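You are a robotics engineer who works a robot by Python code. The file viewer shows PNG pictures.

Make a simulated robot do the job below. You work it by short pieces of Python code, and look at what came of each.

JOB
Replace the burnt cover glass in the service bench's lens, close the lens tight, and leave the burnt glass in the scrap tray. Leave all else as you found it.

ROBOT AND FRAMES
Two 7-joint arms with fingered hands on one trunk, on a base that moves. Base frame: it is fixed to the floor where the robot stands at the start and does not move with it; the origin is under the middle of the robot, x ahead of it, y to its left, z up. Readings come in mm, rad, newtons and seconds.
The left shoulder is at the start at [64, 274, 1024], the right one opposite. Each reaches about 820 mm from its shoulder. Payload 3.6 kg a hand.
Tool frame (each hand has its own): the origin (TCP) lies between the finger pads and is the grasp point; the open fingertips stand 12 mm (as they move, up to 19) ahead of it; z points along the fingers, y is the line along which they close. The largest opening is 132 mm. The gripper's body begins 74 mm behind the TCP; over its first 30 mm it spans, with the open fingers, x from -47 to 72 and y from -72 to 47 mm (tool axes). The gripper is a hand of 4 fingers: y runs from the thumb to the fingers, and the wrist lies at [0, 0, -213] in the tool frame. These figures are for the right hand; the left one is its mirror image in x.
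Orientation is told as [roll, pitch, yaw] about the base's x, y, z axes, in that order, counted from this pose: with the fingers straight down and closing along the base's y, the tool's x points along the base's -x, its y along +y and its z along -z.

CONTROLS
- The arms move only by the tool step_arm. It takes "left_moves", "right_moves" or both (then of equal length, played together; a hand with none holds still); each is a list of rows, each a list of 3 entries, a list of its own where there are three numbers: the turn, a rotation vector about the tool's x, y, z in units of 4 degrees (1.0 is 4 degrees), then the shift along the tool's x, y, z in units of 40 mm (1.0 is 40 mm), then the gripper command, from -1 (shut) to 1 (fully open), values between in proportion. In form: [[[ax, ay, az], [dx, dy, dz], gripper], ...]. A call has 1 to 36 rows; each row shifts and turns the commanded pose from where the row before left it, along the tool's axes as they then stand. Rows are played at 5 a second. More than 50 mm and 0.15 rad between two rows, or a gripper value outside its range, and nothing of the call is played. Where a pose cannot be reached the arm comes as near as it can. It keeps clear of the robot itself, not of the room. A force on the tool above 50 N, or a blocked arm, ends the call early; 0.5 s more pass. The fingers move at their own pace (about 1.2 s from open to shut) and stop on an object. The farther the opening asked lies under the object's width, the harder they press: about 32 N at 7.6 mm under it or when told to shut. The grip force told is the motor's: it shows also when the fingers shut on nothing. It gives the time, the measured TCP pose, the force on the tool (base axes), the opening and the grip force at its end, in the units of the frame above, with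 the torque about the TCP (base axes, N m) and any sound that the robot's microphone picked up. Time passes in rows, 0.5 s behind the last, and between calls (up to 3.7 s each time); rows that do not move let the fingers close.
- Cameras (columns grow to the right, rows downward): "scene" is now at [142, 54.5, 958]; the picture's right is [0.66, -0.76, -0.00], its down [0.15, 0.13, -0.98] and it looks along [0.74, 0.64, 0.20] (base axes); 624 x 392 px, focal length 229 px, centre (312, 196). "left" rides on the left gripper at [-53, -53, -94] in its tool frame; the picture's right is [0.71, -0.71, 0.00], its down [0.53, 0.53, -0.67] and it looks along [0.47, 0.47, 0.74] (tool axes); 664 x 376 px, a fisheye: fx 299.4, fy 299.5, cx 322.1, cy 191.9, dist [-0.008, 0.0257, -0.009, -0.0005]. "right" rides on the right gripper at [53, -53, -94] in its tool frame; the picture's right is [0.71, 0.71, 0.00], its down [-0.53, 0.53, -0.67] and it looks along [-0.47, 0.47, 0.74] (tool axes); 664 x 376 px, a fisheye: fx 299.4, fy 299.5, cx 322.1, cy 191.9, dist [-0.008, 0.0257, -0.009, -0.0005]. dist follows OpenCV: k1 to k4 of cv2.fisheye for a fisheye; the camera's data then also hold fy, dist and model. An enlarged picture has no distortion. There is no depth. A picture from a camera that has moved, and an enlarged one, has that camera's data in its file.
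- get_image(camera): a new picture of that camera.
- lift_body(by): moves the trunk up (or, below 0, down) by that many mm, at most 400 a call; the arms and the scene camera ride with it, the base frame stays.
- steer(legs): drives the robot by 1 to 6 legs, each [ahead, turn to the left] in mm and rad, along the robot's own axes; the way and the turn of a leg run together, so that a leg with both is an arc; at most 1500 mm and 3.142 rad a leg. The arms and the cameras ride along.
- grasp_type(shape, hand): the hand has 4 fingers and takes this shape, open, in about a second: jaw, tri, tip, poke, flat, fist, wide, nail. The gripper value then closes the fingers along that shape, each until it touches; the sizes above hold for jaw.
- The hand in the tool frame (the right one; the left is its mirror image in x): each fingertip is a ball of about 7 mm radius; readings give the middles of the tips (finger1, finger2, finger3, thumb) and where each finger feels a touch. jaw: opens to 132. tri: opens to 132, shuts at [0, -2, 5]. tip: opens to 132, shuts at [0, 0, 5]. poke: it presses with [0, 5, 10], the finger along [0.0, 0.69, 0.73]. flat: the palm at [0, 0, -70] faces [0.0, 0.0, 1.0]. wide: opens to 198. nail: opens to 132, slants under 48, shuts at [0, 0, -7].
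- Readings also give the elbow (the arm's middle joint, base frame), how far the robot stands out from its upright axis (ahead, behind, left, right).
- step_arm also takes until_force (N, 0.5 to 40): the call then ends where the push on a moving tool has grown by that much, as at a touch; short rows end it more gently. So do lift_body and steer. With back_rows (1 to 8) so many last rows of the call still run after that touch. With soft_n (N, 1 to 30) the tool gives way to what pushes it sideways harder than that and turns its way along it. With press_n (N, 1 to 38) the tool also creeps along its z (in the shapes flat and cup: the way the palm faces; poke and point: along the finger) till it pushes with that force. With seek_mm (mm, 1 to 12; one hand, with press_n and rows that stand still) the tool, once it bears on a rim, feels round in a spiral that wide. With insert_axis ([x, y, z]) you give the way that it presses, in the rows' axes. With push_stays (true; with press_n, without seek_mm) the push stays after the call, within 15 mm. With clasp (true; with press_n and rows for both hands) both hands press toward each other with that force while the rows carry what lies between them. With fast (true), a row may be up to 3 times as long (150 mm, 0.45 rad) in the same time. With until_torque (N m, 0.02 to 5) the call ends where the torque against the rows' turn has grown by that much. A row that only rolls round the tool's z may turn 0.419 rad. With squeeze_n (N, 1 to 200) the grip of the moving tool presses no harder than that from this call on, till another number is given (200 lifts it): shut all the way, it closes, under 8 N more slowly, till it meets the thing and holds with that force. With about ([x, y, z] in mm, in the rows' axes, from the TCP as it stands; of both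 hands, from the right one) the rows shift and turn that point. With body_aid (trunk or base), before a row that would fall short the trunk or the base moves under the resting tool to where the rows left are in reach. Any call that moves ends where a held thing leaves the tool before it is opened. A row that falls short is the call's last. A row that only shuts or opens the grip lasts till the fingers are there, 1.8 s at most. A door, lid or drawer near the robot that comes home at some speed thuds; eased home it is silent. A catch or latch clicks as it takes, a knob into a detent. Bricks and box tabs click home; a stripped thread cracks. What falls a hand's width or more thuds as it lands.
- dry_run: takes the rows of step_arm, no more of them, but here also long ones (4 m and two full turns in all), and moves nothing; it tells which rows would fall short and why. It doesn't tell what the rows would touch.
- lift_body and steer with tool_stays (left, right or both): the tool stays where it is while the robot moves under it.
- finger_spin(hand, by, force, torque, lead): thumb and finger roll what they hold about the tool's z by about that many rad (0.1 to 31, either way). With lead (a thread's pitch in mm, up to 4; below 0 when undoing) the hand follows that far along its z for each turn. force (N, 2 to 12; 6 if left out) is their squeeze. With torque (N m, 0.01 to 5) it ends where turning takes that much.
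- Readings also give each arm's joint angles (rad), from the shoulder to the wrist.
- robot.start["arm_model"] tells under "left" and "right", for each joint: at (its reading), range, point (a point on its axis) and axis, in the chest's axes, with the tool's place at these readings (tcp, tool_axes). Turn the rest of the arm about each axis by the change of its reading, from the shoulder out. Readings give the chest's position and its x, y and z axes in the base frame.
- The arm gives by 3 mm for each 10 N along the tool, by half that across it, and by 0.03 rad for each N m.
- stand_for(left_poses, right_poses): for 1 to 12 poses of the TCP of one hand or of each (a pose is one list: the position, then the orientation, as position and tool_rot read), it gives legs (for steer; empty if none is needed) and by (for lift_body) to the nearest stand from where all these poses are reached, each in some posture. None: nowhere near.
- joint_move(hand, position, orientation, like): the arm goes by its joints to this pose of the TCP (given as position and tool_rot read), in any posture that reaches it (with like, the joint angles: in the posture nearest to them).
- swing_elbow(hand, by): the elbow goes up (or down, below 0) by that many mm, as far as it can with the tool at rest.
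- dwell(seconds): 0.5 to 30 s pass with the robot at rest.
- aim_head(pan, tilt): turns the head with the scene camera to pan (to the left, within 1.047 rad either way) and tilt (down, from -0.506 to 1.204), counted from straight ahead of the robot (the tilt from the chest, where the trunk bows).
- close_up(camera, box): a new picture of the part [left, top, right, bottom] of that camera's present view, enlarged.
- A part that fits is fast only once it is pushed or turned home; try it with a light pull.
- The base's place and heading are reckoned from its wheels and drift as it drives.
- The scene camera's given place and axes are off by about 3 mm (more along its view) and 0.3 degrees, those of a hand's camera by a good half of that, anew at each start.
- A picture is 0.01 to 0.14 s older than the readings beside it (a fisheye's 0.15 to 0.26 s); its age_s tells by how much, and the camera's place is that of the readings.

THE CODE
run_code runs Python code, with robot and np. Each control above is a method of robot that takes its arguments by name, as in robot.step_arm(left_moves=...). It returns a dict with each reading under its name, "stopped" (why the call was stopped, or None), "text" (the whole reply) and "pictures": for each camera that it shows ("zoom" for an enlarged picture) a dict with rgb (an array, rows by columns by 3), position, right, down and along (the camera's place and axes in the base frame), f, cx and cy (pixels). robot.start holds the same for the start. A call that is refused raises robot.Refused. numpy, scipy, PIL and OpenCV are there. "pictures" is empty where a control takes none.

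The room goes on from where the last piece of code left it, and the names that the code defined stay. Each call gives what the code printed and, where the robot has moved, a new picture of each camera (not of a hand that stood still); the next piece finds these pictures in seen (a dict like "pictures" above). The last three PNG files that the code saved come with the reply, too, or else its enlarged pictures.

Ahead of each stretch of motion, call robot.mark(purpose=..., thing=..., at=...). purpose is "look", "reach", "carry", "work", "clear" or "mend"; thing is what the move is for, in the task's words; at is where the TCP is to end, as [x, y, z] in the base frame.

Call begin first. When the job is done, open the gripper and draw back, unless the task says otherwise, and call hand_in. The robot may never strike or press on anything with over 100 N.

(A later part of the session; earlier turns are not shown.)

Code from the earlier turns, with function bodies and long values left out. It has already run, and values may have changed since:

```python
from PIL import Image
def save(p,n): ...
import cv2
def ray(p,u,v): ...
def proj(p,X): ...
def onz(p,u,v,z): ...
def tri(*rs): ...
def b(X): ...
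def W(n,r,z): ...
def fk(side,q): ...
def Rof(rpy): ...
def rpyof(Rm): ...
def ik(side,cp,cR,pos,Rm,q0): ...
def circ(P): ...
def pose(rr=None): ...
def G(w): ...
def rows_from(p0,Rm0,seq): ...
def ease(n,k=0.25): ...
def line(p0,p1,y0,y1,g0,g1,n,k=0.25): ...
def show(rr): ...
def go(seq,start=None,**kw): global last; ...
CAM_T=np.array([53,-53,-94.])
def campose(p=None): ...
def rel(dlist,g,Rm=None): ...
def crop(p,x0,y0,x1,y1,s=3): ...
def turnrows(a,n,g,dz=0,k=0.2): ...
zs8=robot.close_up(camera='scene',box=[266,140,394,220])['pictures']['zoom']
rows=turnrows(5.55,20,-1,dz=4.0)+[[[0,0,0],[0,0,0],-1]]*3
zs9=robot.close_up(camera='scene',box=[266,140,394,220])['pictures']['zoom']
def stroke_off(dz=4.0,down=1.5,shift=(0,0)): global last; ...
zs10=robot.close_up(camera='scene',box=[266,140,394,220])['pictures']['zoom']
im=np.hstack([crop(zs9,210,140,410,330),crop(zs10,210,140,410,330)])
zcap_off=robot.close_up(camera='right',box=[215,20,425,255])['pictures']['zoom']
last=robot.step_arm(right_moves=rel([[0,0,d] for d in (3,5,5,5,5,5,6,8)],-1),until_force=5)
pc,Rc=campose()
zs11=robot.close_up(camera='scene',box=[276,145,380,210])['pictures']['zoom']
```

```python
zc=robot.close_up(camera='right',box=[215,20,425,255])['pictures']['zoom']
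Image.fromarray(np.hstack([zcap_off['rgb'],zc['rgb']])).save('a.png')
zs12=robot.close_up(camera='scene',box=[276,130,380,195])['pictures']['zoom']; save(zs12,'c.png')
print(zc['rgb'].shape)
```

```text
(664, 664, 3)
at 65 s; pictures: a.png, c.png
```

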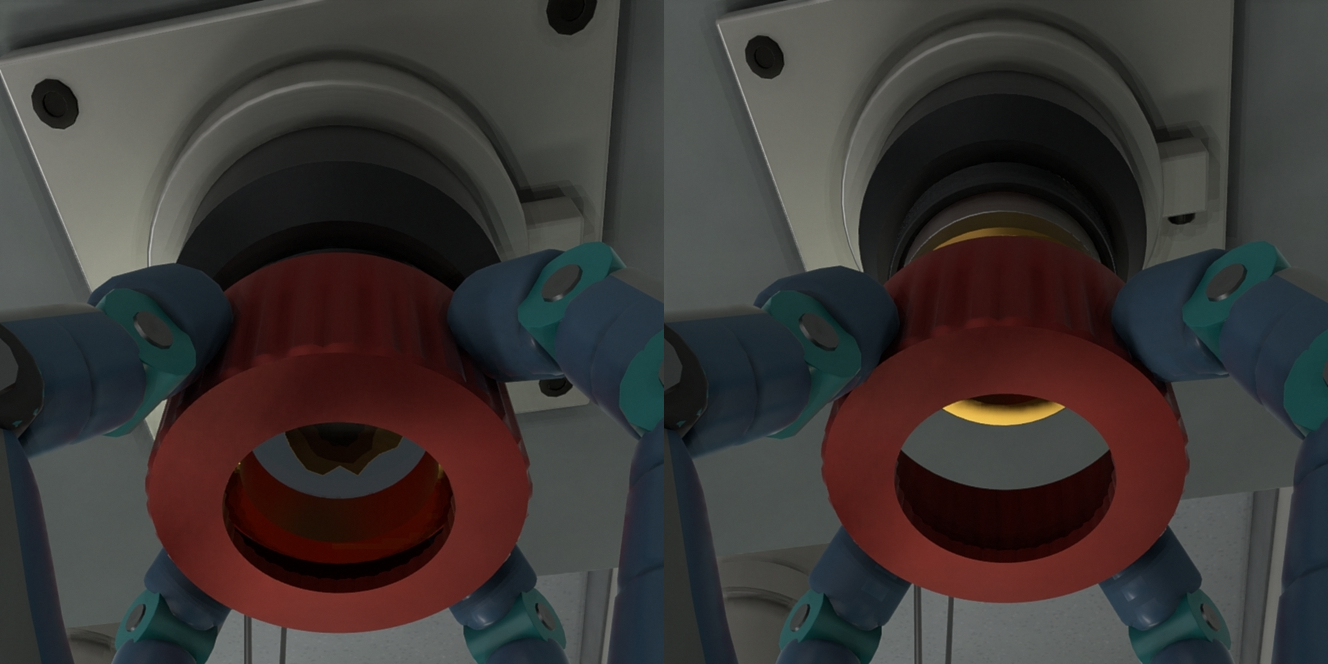

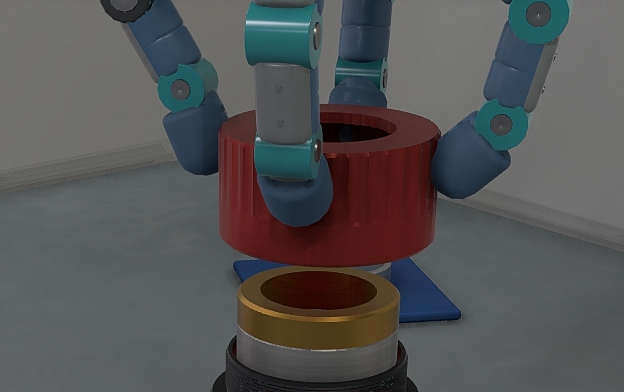

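```python
from scipy.interpolate import CubicSpline, PchipInterpolator
def path(pts,y0,y1,g0,g1,n,k=0.25,gend=1.0,yend=1.0):
    pts=np.array(pts,float); d=np.r_[0,np.cumsum(np.linalg.norm(np.diff(pts,axis=0),axis=1))]; f=PchipInterpolator(d/d[-1],pts)
    return [(f(s),Rof([0,0,y0+(y1-y0)*min(1,s/yend)]),g0+(g1-g0)*min(1,s/gend)) for s in ease(n,k)]
def here():
    p1,R1=pose(); p2,R2=campose()
    return (p1+p2)/2, Rof([0,0,(rpyof(R1)[2]+rpyof(R2)[2])/2])
CP=W(610,150,0); print(CP)
st=here(); print(st[0])
robot.mark(purpose='carry',thing='lens cap',at=[float(CP[0]),float(CP[1]),887])
seq=path([st[0],st[0]*0.6+0.4*(CP+[0,0,998]),st[0]*0.15+0.85*(CP+[0,0,965]),CP+[0,0,925],CP+[0,0,899]],3.1,2.5,-1,-1,13,0.3)
go(seq,start=st)
zs12=robot.close_up(camera='scene',box=[100,170,260,300])['pictures']['zoom']; save(zs12,'c.png')
```

```text
[498.463 382.276   0.   ]
[659.405 295.187 995.313]
t 67.5 stop None pos [497.8, 382.9, 899.6] rot [-0.001, 0.001, 2.499] F [0.6, -0.1, -0.8] T [-0.02, -0.01, 0.0] w 53.6 gf 31.4
 q [1.698, 0.876, -1.862, 2.084, 1.559, -1.025, -1.538] elbow [ 596.9  396.1 1263.5] tips [[31.9, -0.5, 5.2], [0.7, 32.8, 4.2], [-33.1, 0.1, 3.3], [0.0, -31.9, 4.1]]
  right_touch: [[28.7, -0.2, 5.1], [0.0, 29.1, 4.7], [-28.8, 0.1, 4.8], [0.3, -29.7, 4.4]]
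  right joints allow a turn about the tool's z of: [4.538, -1.396]
at 67 s; pictures: scene, right, c.png
```

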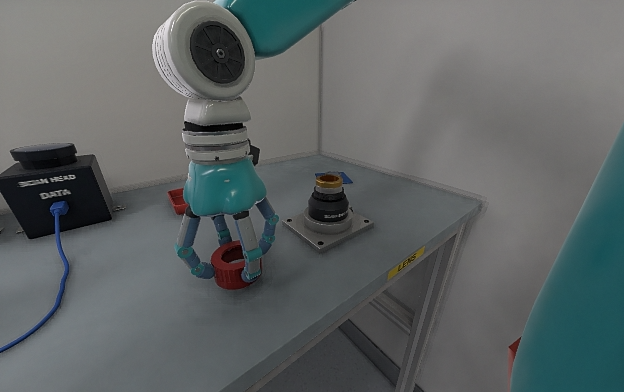

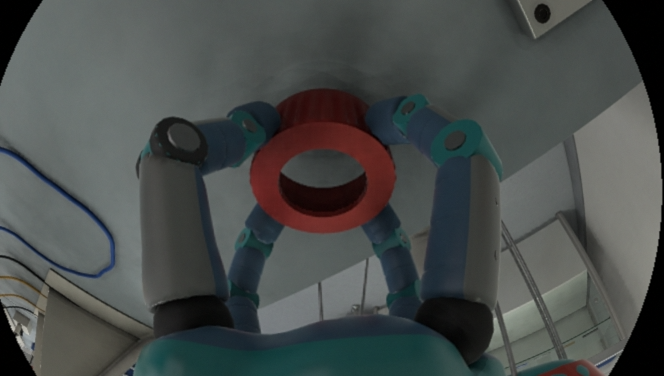

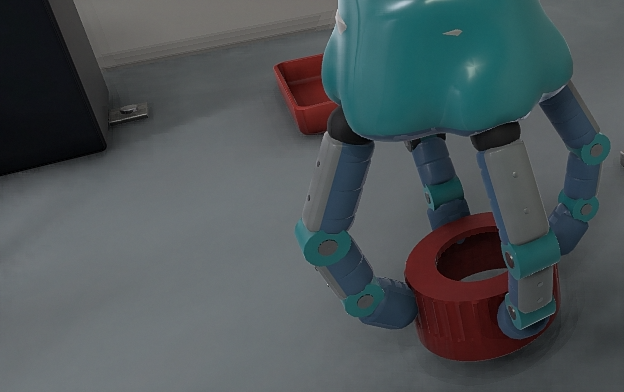

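```python
robot.mark(purpose='carry',thing='lens cap',at=[float(CP[0]),float(CP[1]),886])
last=robot.step_arm(right_moves=rel([[0,0,-d] for d in (4,4,2,2,2,2,2,2)],-1),until_force=3); show(last)
print(campose()[0])
zk=robot.close_up(camera='scene',box=[276,160,380,225])['pictures']['zoom']; save(zk,'c.png')
print({k:v for k,v in zk.items() if k!='rgb'})
Image.fromarray(np.clip(crop(zk,200,70,420,270,4).astype(float)*1.6,0,255).astype(np.uint8)).save('a.png')
```

```text
t 69.3 stop stopped in row 7 (right hand): the force on the tool changed by as much as was asked; the commanded pose now lies on the row's line, as far along as the tool got pos [497.7, 382.9, 885.9] rot [-0.003, 0.001, 2.5] F [-1.0, -1.0, 1.8] T [0.02, -0.04, -0.02] w 53.6 gf 31.7
 q [1.672, 0.86, -1.873, 2.07, 1.527, -1.012, -1.529] elbow [ 598.1  393.1 1256.3] tips [[31.9, -0.6, 3.8], [0.7, 32.8, 4.2], [-33.1, 0.1, 3.3], [0.0, -31.9, 4.1]]
  right_touch: [[28.9, -0.4, 4.6], [0.0, 28.9, 3.8], [-29.1, -0.4, 3.9], [0.0, -29.4, 3.4]]
  right joints allow a turn about the tool's z of: [4.538, -1.396]
  stopped in row 7 (right hand): the force on the tool changed by as much as was asked; the commanded pose now lies on the row's line, as far along as the tool got
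[498.288 385.168 885.977]
{'position': array([ 296.2,  237.5, 1086.7]), 'right': array([ 0.235, -0.972,  0.   ]), 'down': array([-0.398, -0.097, -0.912]), 'along': array([ 0.887,  0.214, -0.41 ]), 'f': 1375.0, 'cx': 216.0, 'cy': 217.0, 'age_s': 0.031}
at 69 s; pictures: scene, right, c.png, a.png
```

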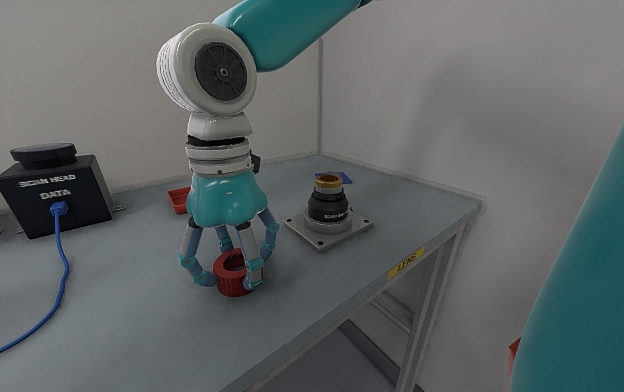

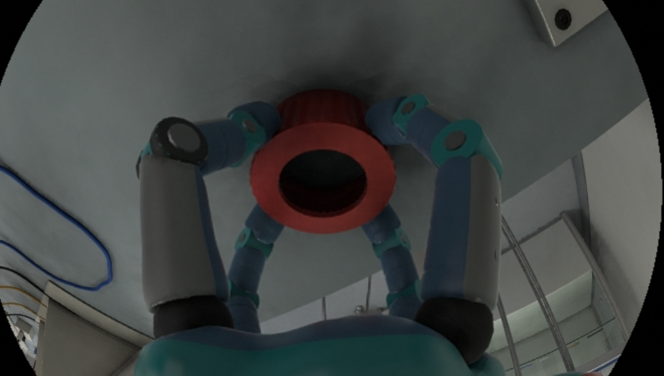

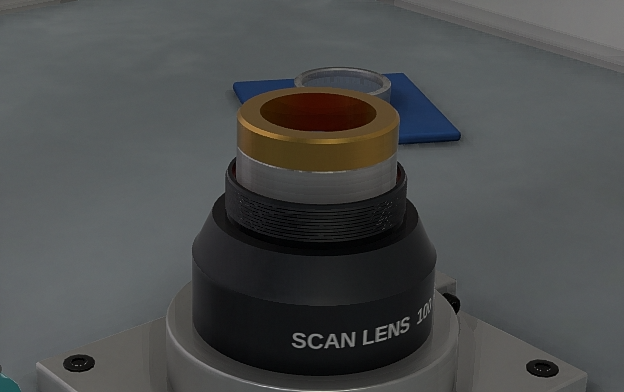

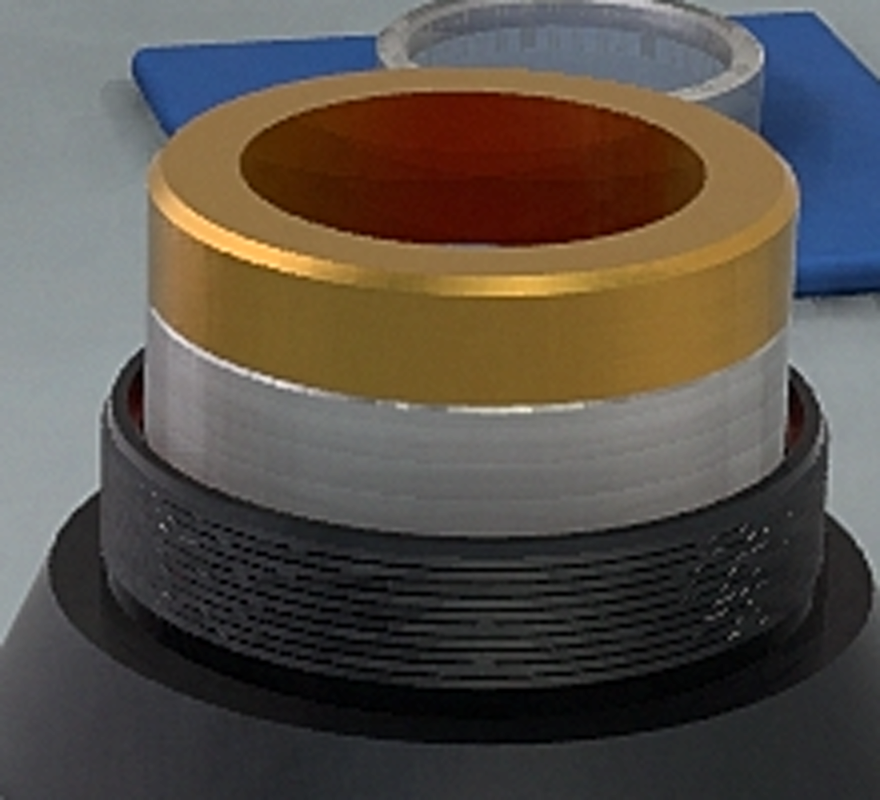

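```python
CAP_PARK=(np.array(last['right_position'])+campose()[0])/2
def frontz(p,v,u,cxy,R):
    o,d=ray(p,u,v); dist=np.linalg.norm(np.array(cxy)-o[:2])-R
    return o[2]+d[2]*dist/np.linalg.norm(d[:2])
def width(p,u0,u1,v,cxy):
    o,d0=ray(p,u0,v);_,d1=ray(p,u1,v); a=np.arctan2(d0[1],d0[0])-np.arctan2(d1[1],d1[0]); D=np.linalg.norm(np.array(cxy)-o[:2])
    return 2*D*np.sin(abs(a)/2)
Cs=(660,295.5)
f=lambda x,y:(200+x/4,70+y/4)
print('ring OD',width(zk,f(148,0)[0],f(799,0)[0],f(0,200)[1],Cs),'ID',width(zk,f(240,0)[0],f(707,0)[0],f(0,167)[1],Cs),'cell',width(zk,f(146,0)[0],f(786,0)[0],f(0,420)[1],Cs),'neck',width(zk,f(101,0)[0],f(829,0)[0],f(0,440)[1],Cs),'neck ID',width(zk,f(128,0)[0],f(806,0)[0],f(0,410)[1],Cs))
for nm,y,R in [('ring top',274,21.5),('ring chamfer',294,22.6),('ring bottom',405,22.6),('neck top',546,24.8),('thread bottom',688,25.5),('shoulder',742,29)]:
    print(nm,frontz(zk,f(0,y)[1],f(480,0)[0],Cs,R))
print(onz(zk,*f(473,168),954),onz(zk,*f(473,168),953))
print('spare',[onz(zk,342.5,81,z) for z in (876,878,880)],width(zk,294,391,82,(915,328)))
```

```text
ring OD 45.95481451510034 ID 32.91208802923954 cell 45.97948895237147 neck 52.35664167366725 neck ID 48.65802912622095
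ring top 954.5122090934358
ring chamfer 953.4986378382163
ring bottom 945.4637106022283
neck top 936.0141695211257
thread bottom 925.6803216255157
shoulder 923.2542312429034
[660.873 295.588 954.   ] [663.622 296.026 953.   ]
spare [array([921.155, 325.8  , 876.   ]), array([915.222, 324.962, 878.   ]), array([909.29 , 324.123, 880.   ])] 45.860944898259234
at 69 s; pictures: none, as the robot has not moved
```

```python
robot.mark(purpose='clear',thing='lens cap',at=[float(CAP_PARK[0]),float(CAP_PARK[1]),925])
last=robot.step_arm(right_moves=[[[0,0,0],[0,0,0],G(78)]]); 
st=here(); print(st[0])
C=np.array([660.2,296.3,0])
robot.mark(purpose='reach',thing='brass ring',at=[660.2,296.3,985])
P0=st[0]; 
pts=[P0,P0+[0,0,30],P0*0.85+0.15*(C+[0,0,886])+[0,0,80],(P0*0.35+0.65*C)*[1,1,0]+[0,0,1000],C+[0,0,985]]
seq=path(pts,2.5,0.95,G(78),G(68),16,0.25)
# keep the fingers wide and unturned till they are above the cap
seq=[(p_,Rof([0,0,2.5+(0.95-2.5)*s]),G(78)+(G(68)-G(78))*s) for (p_,_,_),s in zip(seq,np.r_[0,0,ease(14,0.2)])]
print(max(np.linalg.norm(x[0]) for x in rows_from(*st,seq))*np.radians(4))
go(seq,start=st)
zr=robot.close_up(camera='right',box=[245,30,400,185])['pictures']['zoom']; save(zr,'a.png')
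zk2=robot.close_up(camera='scene',box=[276,140,380,205])['pictures']['zoom']; save(zk2,'c.png')
```

```text
[498.975 383.235 885.488]
0.12885985748218562
t 74.1 stop None pos [659.7, 297.0, 986.0] rot [-0.002, -0.005, 0.95] F [-0.5, -0.5, -0.8] T [0.0, 0.01, -0.01] w 68.9 gf 0.2
 q [1.826, 1.499, -1.923, 2.14, 1.758, -1.175, -0.602] elbow [ 477.9  543.  1309.3] tips [[41.4, -0.2, 5.4], [0.3, 41.4, 5.5], [-40.6, 0.3, 5.6], [0.1, -40.4, 5.0]]
  right joints allow a turn about the tool's z of: [3.665, -2.269]
at 74 s; pictures: scene, right, a.png, c.png
```

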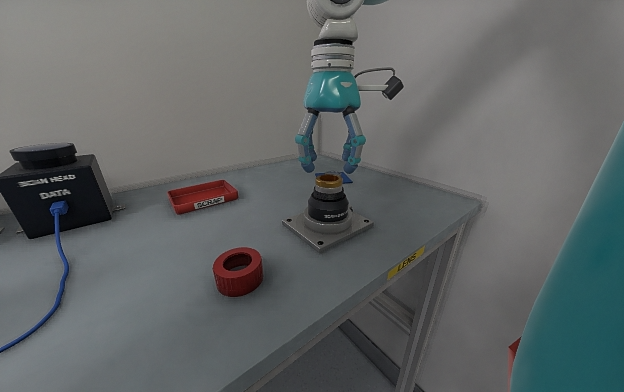

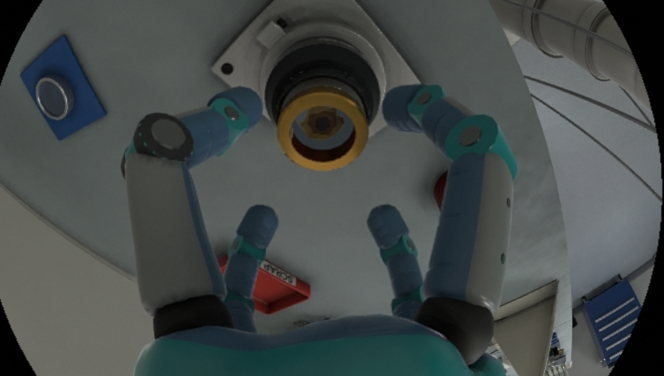

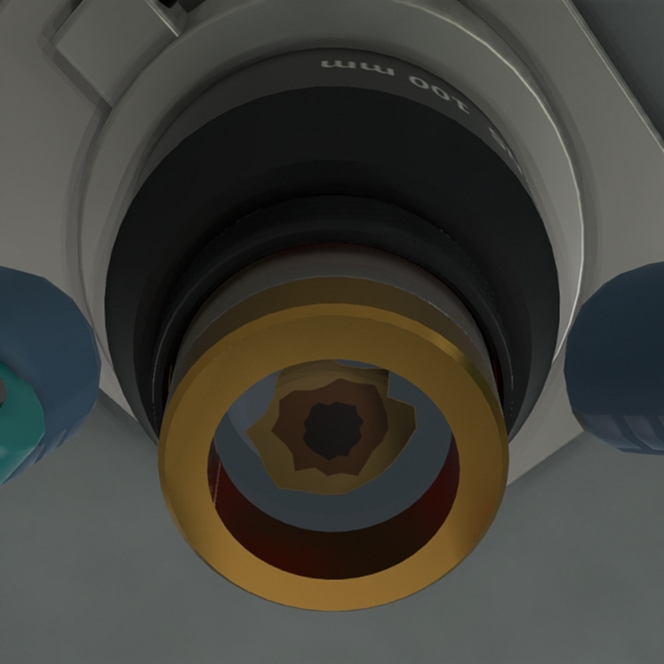

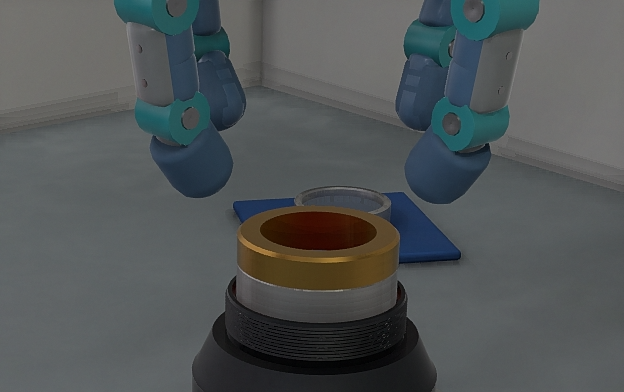

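```python
def intool(p):
    pc,Rc=campose(p); q=dict(p); q['position']=CAM_T.copy()
    for k in('right','down','along'): q[k]=Rc.T@p[k]
    return q
def fitR(p,px,R,z0):
    from scipy.optimize import brentq
    z=brentq(lambda z:circ([onz(p,*q,z) for q in px])[1]-R,z0-30,z0+30)
    c=circ([onz(p,*q,z) for q in px]); return np.r_[c[0],z],round(c[2],2)
t=intool(zc); px=[(894-664,480),(1005-664,394),(1117-664,480),(1005-664,562)]
print('cap in hand',fitR(t,px,17.7,-5), fitR(t,[(823-664,455),(1005-664,325),(1189-664,455),(1005-664,602)],29.0,-5))
t=intool(zcap_off); print('before',fitR(t,[(222,508),(338,421),(455,508),(338,593)],17.7,-5))
px=[(207,468),(333,359),(460,468),(333,579)]
print('ring tool',fitR(intool(zr),px,16.5,30),'base',fitR(zr,px,16.5,955), circ([onz(zr,*q,954.5) for q in px]))
print(campose(), pose()[0])
zsp2=robot.close_up(camera='right',box=[20,55,100,135])['pictures']['zoom']; save(zsp2,'b.png')
```

```text
cap in hand (array([-1.362,  1.671, -5.209]), np.float64(0.07)) (array([-1.712,  2.116, -4.421]), np.float64(0.19))
before (array([ -1.369,   1.017, -12.648]), np.float64(0.07))
ring tool (array([-1.649,  1.917, 33.715]), np.float64(0.03)) base (array([657.801, 298.904, 951.215]), np.float64(0.03)) (array([658.12 , 296.936]), np.float64(16.075470580494724), np.float64(0.027424649663182137))
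(array([658.235, 296.417, 984.92 ]), array([[-0.58 , -0.814,  0.005],
       [-0.815,  0.58 ,  0.001],
       [-0.004, -0.003, -1.   ]])) [659.7 297.  986. ]
at 74 s; pictures: b.png
```

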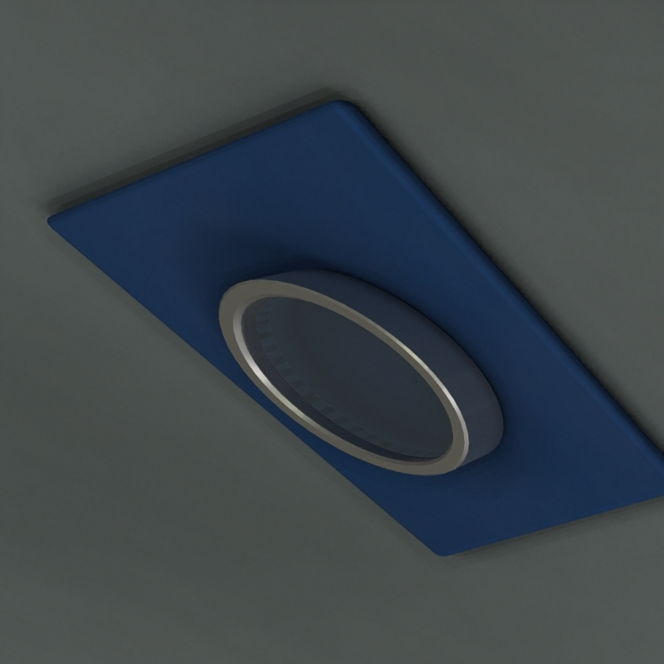

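```python
px2=[(159,468),(333,303),(509,468),(333,611)]
print(fitR(zr,px2,23,955),[circ([onz(zr,*q,z) for q in px2]) for z in (953.5,)])
def overlay(p,name,circles=(),pts=(),s=2,gain=1.4):
    im=cv2.resize(np.clip(p['rgb'].astype(float)*gain,0,255).astype(np.uint8),None,fx=s,fy=s,interpolation=cv2.INTER_CUBIC)
    for (c,R,col) in circles:
        a=np.linspace(0,2*np.pi,90); P=np.c_[c[0]+R*np.cos(a),c[1]+R*np.sin(a),np.full(90,c[2])]
        for u in proj(p,P): cv2.circle(im,(int(round(u[0]*s)),int(round(u[1]*s))),1,col,-1)
    for (X,R) in pts:
        u=proj(p,X)[0]; d=(X-p['position'])@p['along']; cv2.circle(im,(int(round(u[0]*s)),int(round(u[1]*s))),int(round(R*p['f']/d*s)),(0,255,0),1)
    Image.fromarray(im).save(name)
pc,Rc=here()
overlay(zk2,'a.png',[((660,295.7,954.5),21.8,(255,0,0))],[(pc+Rc@np.array(t),7) for t in last['right_fingertips']])
```

```text
(array([657.744, 298.934, 950.108]), np.float64(0.01)) [(array([658.072, 296.918]), np.float64(22.394213897582727), np.float64(0.005150779674986778))]
at 74 s; pictures: a.png
```

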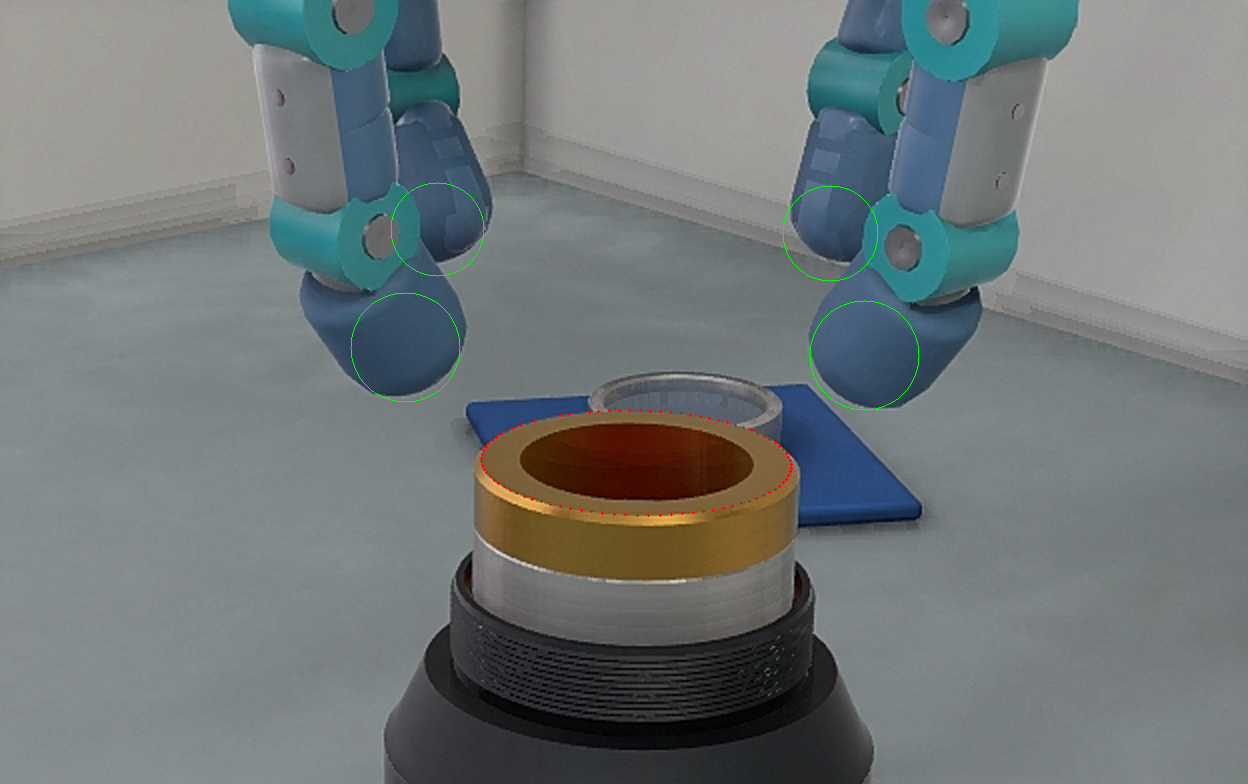

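```python
robot.mark(purpose='reach',thing='brass ring',at=[659.3,296.5,955])
s=np.diff(np.r_[0,ease(5,0.4)])
rows=rel([np.array([0.2,0,-30.6])*x for x in s],G(60))
last=robot.step_arm(right_moves=rows); show(last); print(campose()[0])
zk3=robot.close_up(camera='scene',box=[276,150,380,215])['pictures']['zoom']
pc,Rc=here()
overlay(zk3,'a.png',[((660,295.7,954.5),21.8,(255,0,0))],[(pc+Rc@np.array(t),7) for t in last['right_fingertips']])
```

```text
t 75.4 stop None pos [660.1, 297.1, 954.7] rot [-0.001, -0.003, 0.949] F [-0.7, -0.3, 0.0] T [0.01, 0.01, 0.0] w 59.6 gf 0.1
 q [1.777, 1.454, -1.977, 2.131, 1.695, -1.089, -0.578] elbow [ 489.9  536.  1296.9] tips [[36.6, -0.4, 5.2], [-0.5, 36.2, 5.1], [-36.1, 0.1, 5.5], [-0.2, -35.6, 4.5]]
  right joints allow a turn about the tool's z of: [3.665, -2.443]
[658.846 297.415 954.143]
at 75 s; pictures: scene, right, a.png
```

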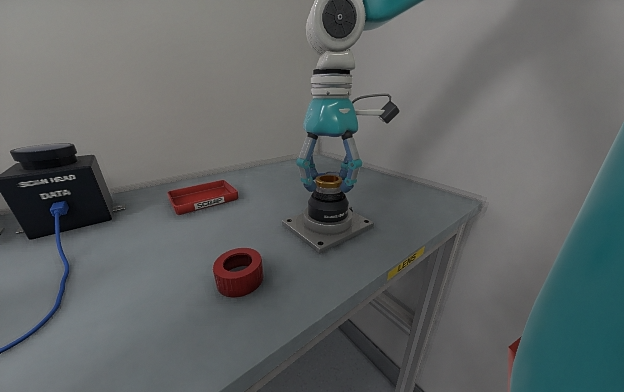

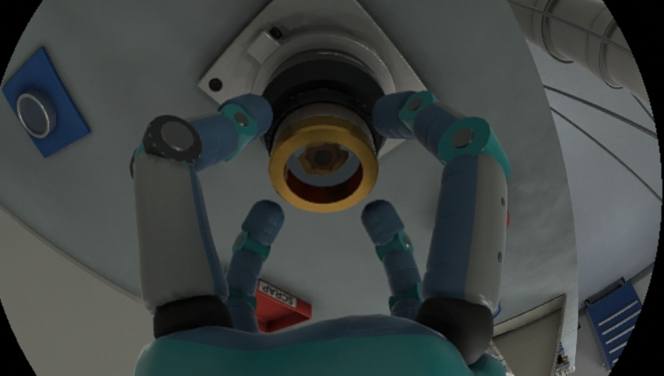

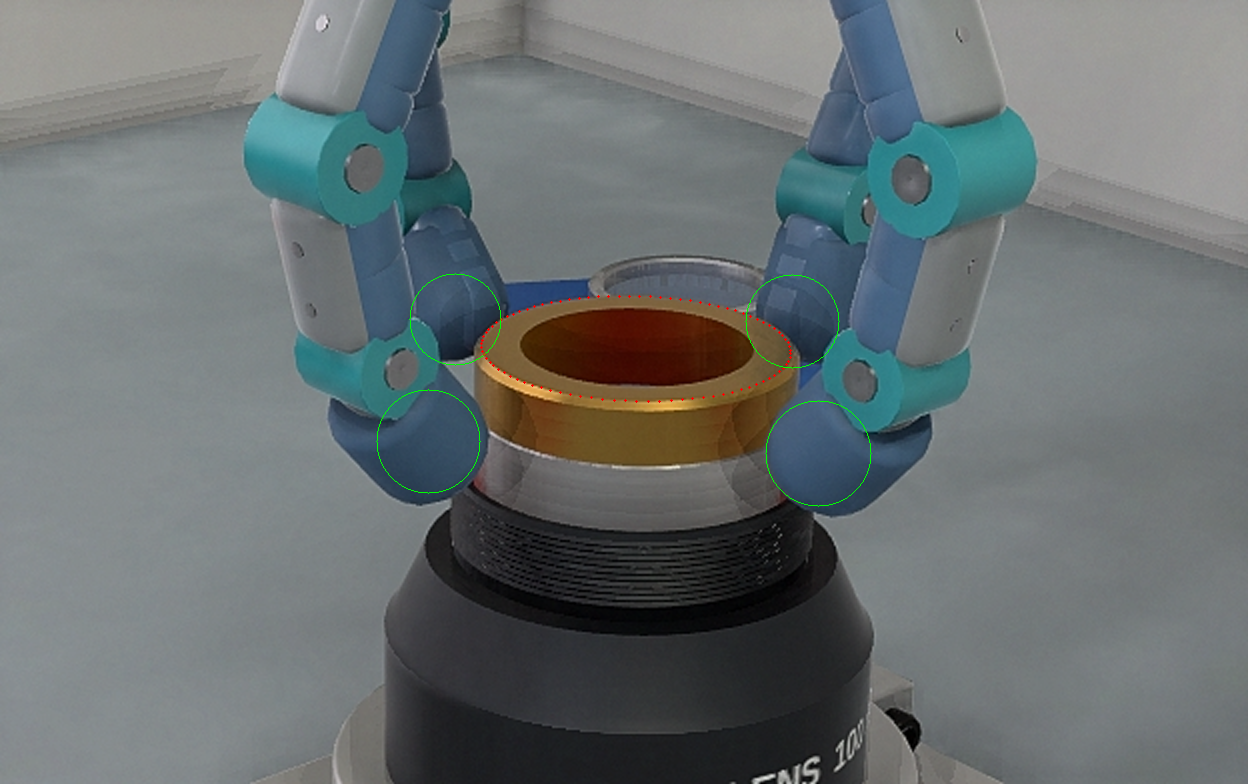

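```python
robot.mark(purpose='reach',thing='brass ring',at=[659.2,296.1,955.6])
rows=rel([[-0.3,-1.1,1.2]],G(56))+[[[0,0,0],[0,0,0],-1]]+[[[0,0,0],[0,0,0],-1]]*2
last=robot.step_arm(right_moves=rows,squeeze_n=9); show(last); print(campose()[0])
zk3=robot.close_up(camera='scene',box=[276,150,380,215])['pictures']['zoom']
pc,Rc=here()
overlay(zk3,'a.png',[],[])
zring_on=robot.close_up(camera='right',box=[235,70,410,235])['pictures']['zoom']; save(zring_on,'b.png')
```

```text
t 77.1 stop None pos [659.5, 295.6, 954.5] rot [-0.001, -0.003, 0.949] F [-0.1, 0.2, -0.4] T [0.0, 0.0, 0.07] w 43.4 gf 8.8
 q [1.78, 1.461, -1.974, 2.136, 1.696, -1.096, -0.576] elbow [ 487.6  540.  1299.6] tips [[26.8, -0.8, 4.3], [0.5, 27.7, 4.1], [-26.0, -1.2, 5.0], [-0.3, -27.0, 4.3]]
  right_mean force: [0.32, -0.11, 0.15]
  right_touch: [[23.0, 0.9, 4.9], [-0.6, 22.2, 5.4], [-21.6, -0.8, 5.3], [1.0, -23.3, 3.8]]
  right joints allow a turn about the tool's z of: [3.665, -2.443]
[658.984 296.677 955.763]
at 77 s; pictures: scene, right, a.png, b.png
```

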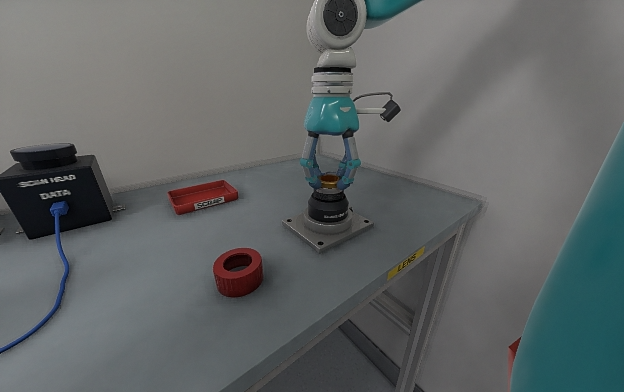

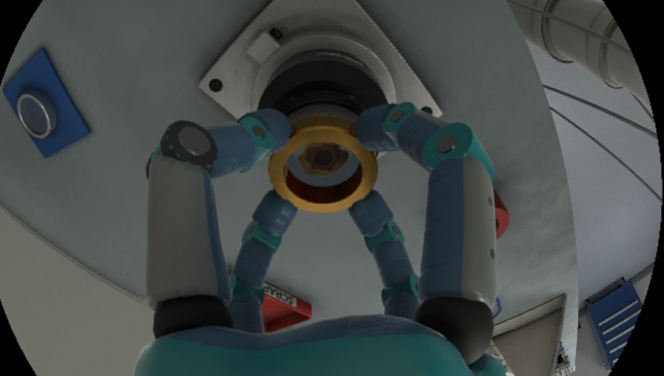

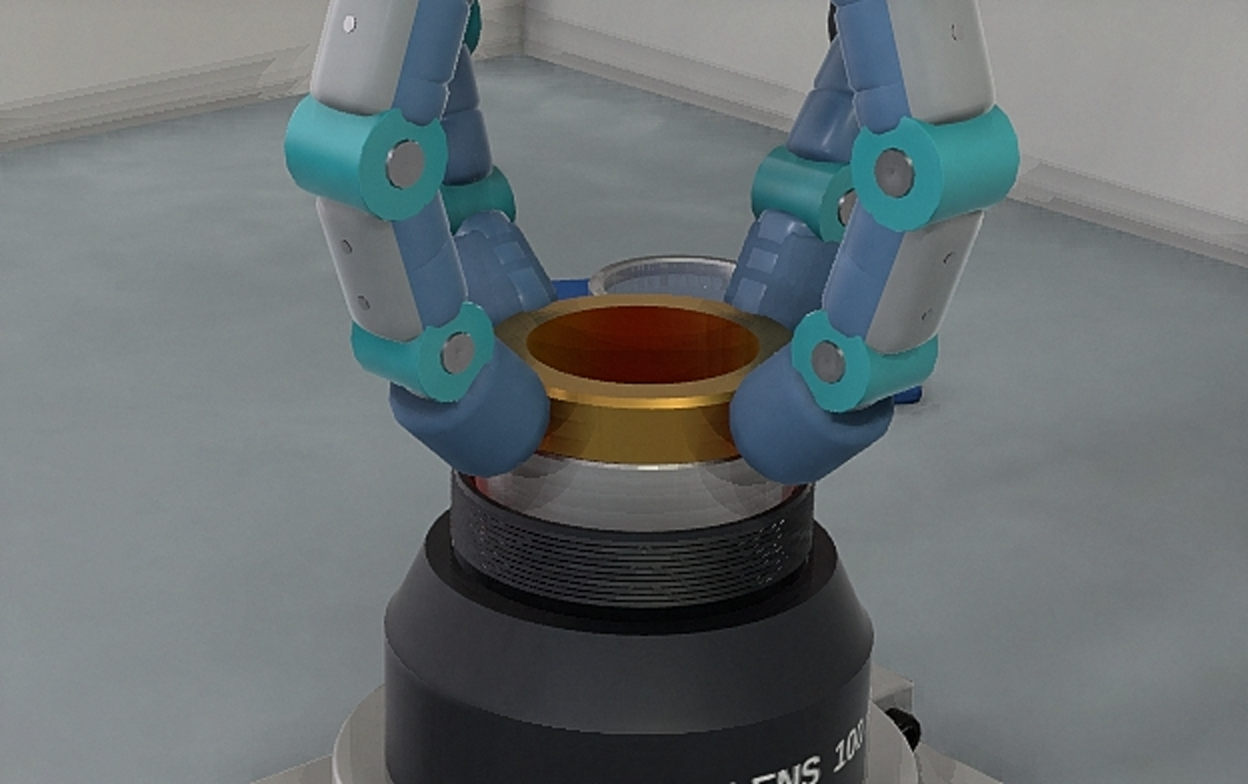

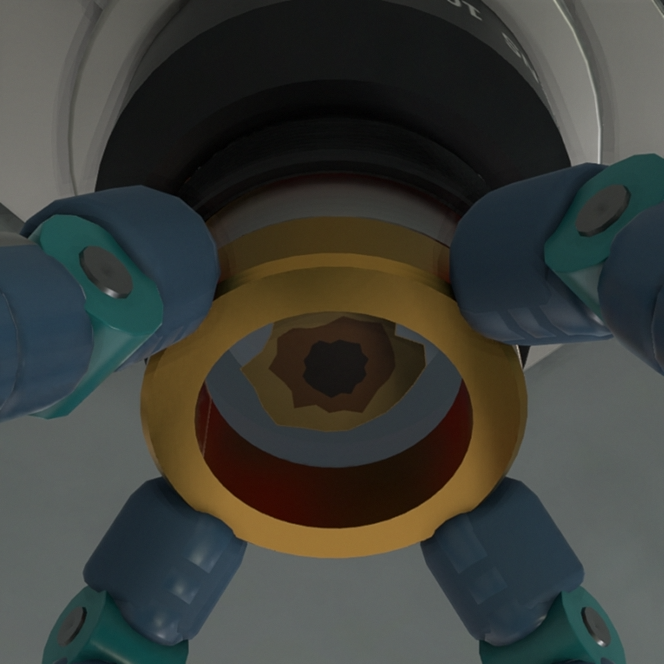

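```python
RING_ON=dict(read=last['right_position'],cam=campose()[0])
robot.mark(purpose='carry',thing='brass ring',at=[659.2,296.1,981])
last=robot.step_arm(right_moves=rel([[0,0,d] for d in (2,4,6,7,6)],-1)); show(last); print(campose()[0])
zk4=robot.close_up(camera='scene',box=[276,150,380,215])['pictures']['zoom']
overlay(zk4,'a.png',[],[])
zring_up=robot.close_up(camera='right',box=[235,70,410,235])['pictures']['zoom']; save(zring_up,'b.png')
```

```text
t 78.5 stop None pos [658.5, 295.2, 982.2] rot [-0.001, -0.003, 0.949] F [0.4, -0.3, 0.1] T [-0.03, -0.01, -0.01] w 43.4 gf 8.9
 q [1.827, 1.496, -1.941, 2.145, 1.749, -1.161, -0.6] elbow [ 477.4  540.7 1304.6] tips [[26.8, -0.8, 4.3], [0.5, 27.7, 4.1], [-26.0, -1.2, 5.0], [-0.3, -27.0, 4.3]]
  right_touch: [[23.1, 1.3, 5.1], [-1.2, 21.8, 4.6], [-22.1, -0.7, 4.4], [1.1, -22.6, 4.0]]
  right joints allow a turn about the tool's z of: [3.665, -2.269]
[657.497 295.562 980.328]
at 78 s; pictures: scene, right, a.png, b.png
```

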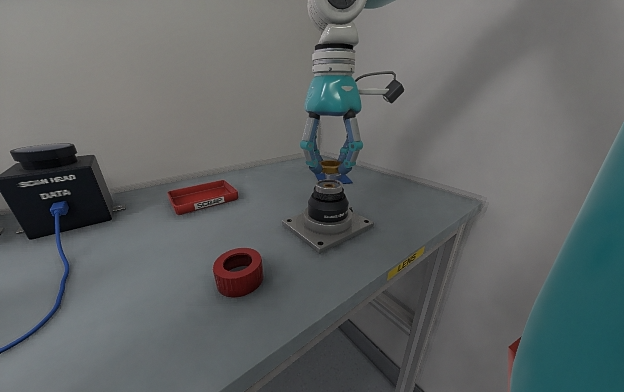

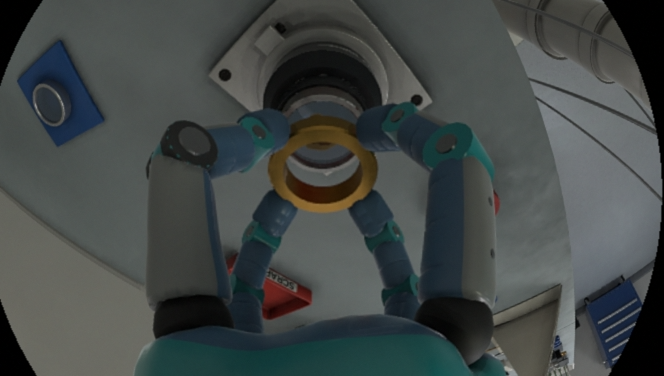

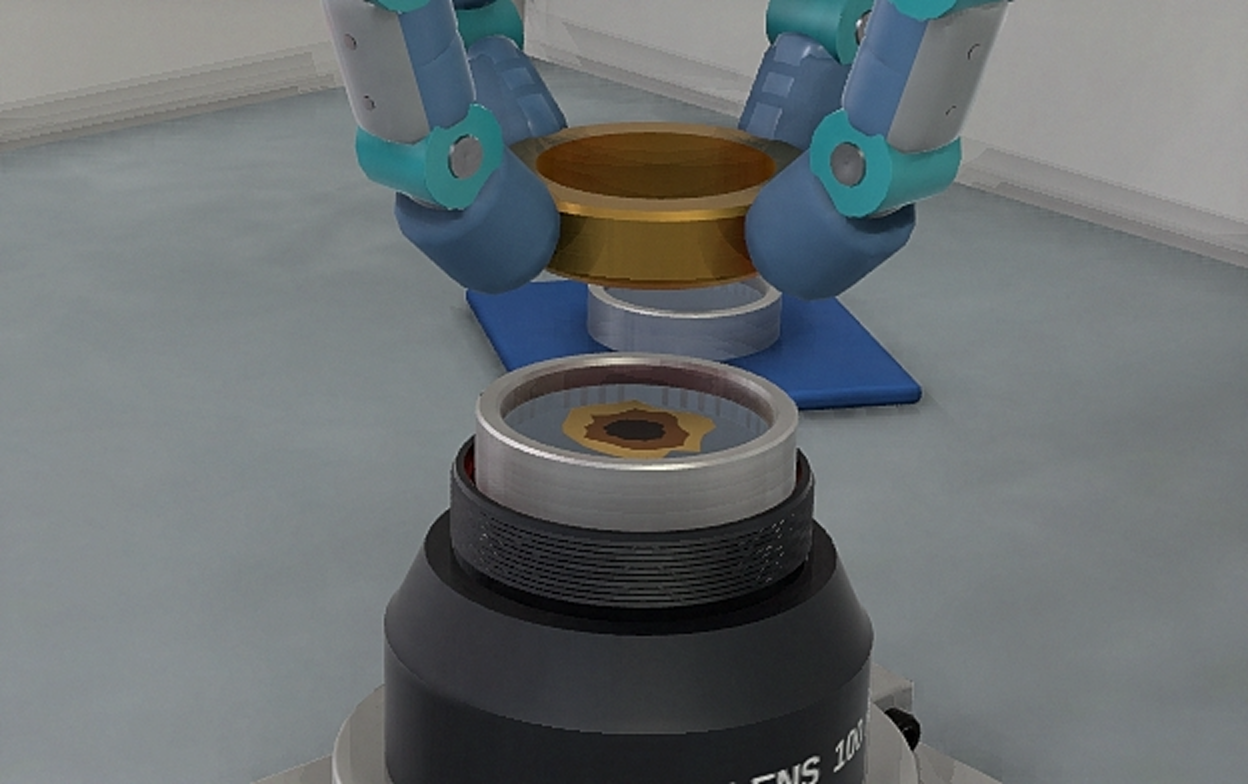

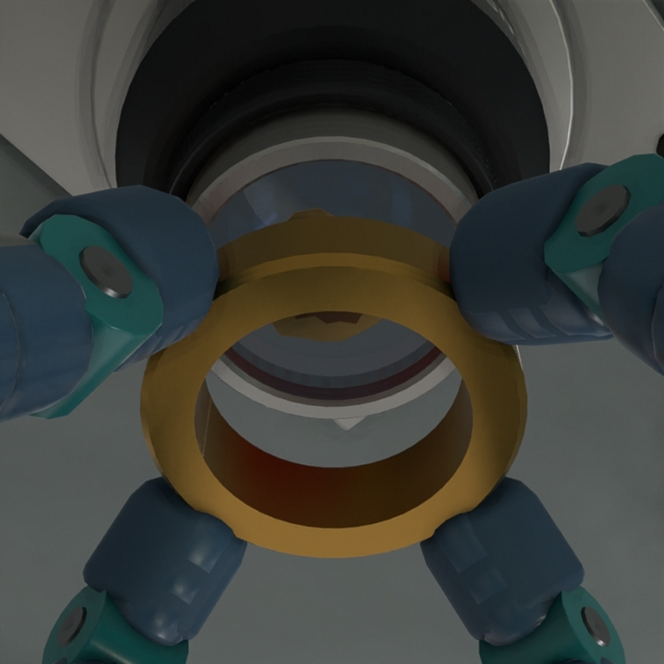

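```python
RP=W(730,190,0); print(RP)
st=here()
robot.mark(purpose='carry',thing='brass ring',at=[float(RP[0]),float(RP[1]),875])
P0=st[0]; xy=lambda s,z:(P0*(1-s)+s*RP)*[1,1,0]+[0,0,z]
seq=path([P0,xy(0.45,980),xy(0.85,950),xy(1,912),xy(1,886)],0.95,0.95,-1,-1,11,0.3)
go(seq,start=st)
last=robot.step_arm(right_moves=rel([[0,0,-d] for d in (4,3,2,1.5,1.5,1.5,1.5,1.5)],-1),until_force=2); show(last)
print(campose()[0])
z=robot.close_up(camera='scene',box=[160,180,264,245])['pictures']['zoom']; overlay(z,'a.png')
```

```text
[604.709 450.918   0.   ]
t 81.1 stop None pos [605.6, 452.3, 886.8] rot [-0.001, -0.003, 0.949] F [-0.4, 0.4, -1.1] T [-0.02, 0.01, -0.04] w 43.4 gf 8.7
 q [1.637, 0.88, -1.888, 1.642, 1.758, -1.021, -0.494] elbow [ 597.6  399.8 1250.7] tips [[26.8, -0.8, 4.3], [0.1, 26.4, 3.9], [-26.0, -1.2, 5.0], [-0.3, -27.0, 4.3]]
  right_touch: [[23.5, 0.8, 5.1], [-1.4, 21.6, 4.6], [-22.3, 0.0, 5.0], [0.6, -22.9, 4.2]]
  right joints allow a turn about the tool's z of: [3.84, -2.443]
t 82.9 stop stopped in row 7 (right hand): the force on the tool changed by as much as was asked; the commanded pose now lies on the row's line, as far along as the tool got pos [606.8, 449.3, 873.8] rot [-0.001, -0.003, 0.949] F [0.5, -0.4, 0.9] T [0.02, 0.02, 0.01] w 43.4 gf 9.1
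 q [1.621, 0.862, -1.913, 1.628, 1.749, -0.988, -0.494] elbow [ 601.5  400.6 1245.1] tips [[26.8, -0.8, 4.3], [0.1, 26.4, 3.9], [-26.0, -1.2, 5.0], [-0.3, -27.0, 4.3]]
  right_touch: [[23.2, 0.7, 4.9], [-0.7, 21.6, 5.7], [-22.0, -1.7, 5.8], [0.5, -22.9, 4.1]]
  right joints allow a turn about the tool's z of: [3.84, -2.443]
  stopped in row 7 (right hand): the force on the tool changed by as much as was asked; the commanded pose now lies on the row's line, as far along as the tool got
[605.855 450.431 872.744]
at 83 s; pictures: scene, right, a.png
```

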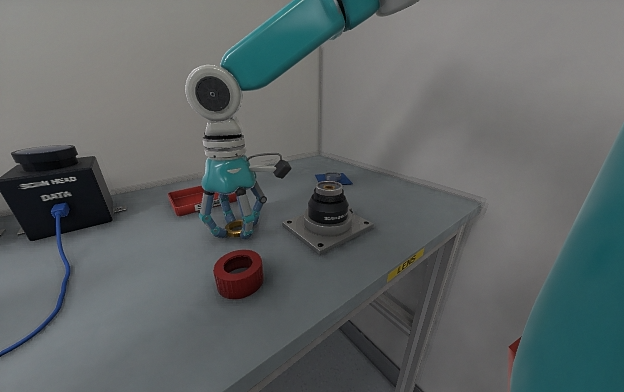

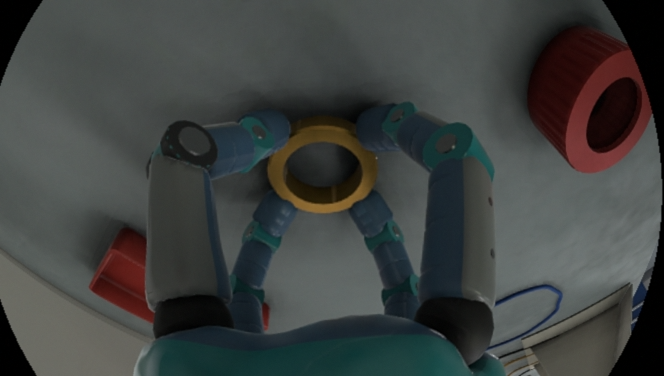

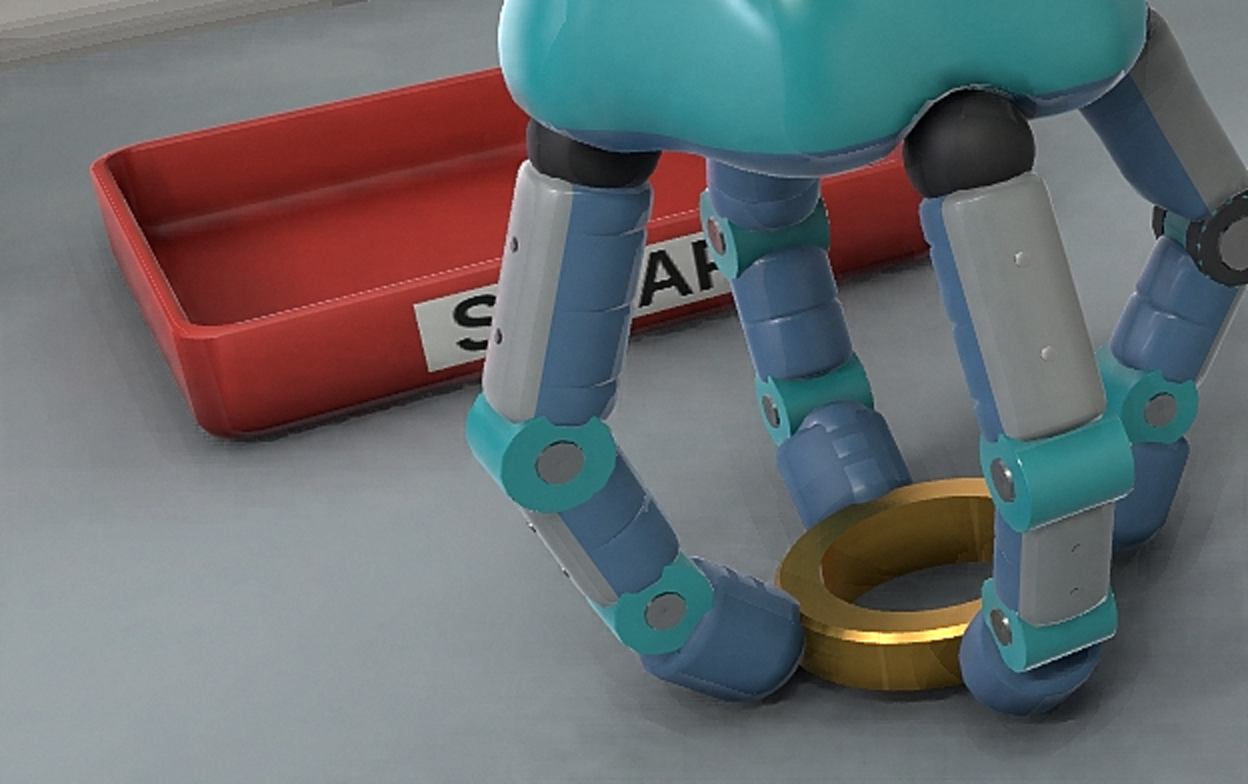

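```python
RING_PARK=here()[0]; print(RING_PARK)
robot.mark(purpose='clear',thing='brass ring',at=[float(RING_PARK[0]),float(RING_PARK[1]),905])
st=here()
P0=st[0]; C=np.array([659.4,297.2,0]); xy=lambda s,z:(P0*(1-s)+s*C)*[1,1,0]+[0,0,z]
last=robot.step_arm(right_moves=[[[0,0,0],[0,0,0],G(60)]])
robot.mark(purpose='reach',thing='burnt cover glass',at=[659.4,297.2,968])
seq=path([P0,xy(0,900),xy(0.15,950),xy(0.6,985),xy(0.93,980),xy(1,968)],0.95,0.95,G(60),G(60),12,0.3)
go(seq,start=st); print(campose()[0])
zk5=robot.close_up(camera='scene',box=[276,150,380,215])['pictures']['zoom']
pc,Rc=here()
overlay(zk5,'a.png',[((660,295.7,945.5),22.2,(255,0,0))],[(pc+Rc@np.array(t),7) for t in last['right_fingertips']])
zr5=robot.close_up(camera='right',box=[235,40,410,205])['pictures']['zoom']; save(zr5,'b.png')
```

```text
[606.327 449.865 873.272]
t 87.1 stop None pos [660.3, 299.1, 967.9] rot [-0.001, -0.003, 0.949] F [-0.5, 0.6, -0.6] T [-0.02, 0.0, -0.01] w 59.7 gf 0.1
 q [1.789, 1.466, -1.95, 2.131, 1.721, -1.124, -0.586] elbow [ 486.9  540.8 1304.2] tips [[36.2, -0.4, 5.2], [0.1, 37.3, 5.3], [-36.9, 0.5, 4.9], [-0.2, -36.2, 7.1]]
  right joints allow a turn about the tool's z of: [3.665, -2.443]
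[658.054 299.271 967.919]
at 87 s; pictures: scene, right, a.png, b.png
```

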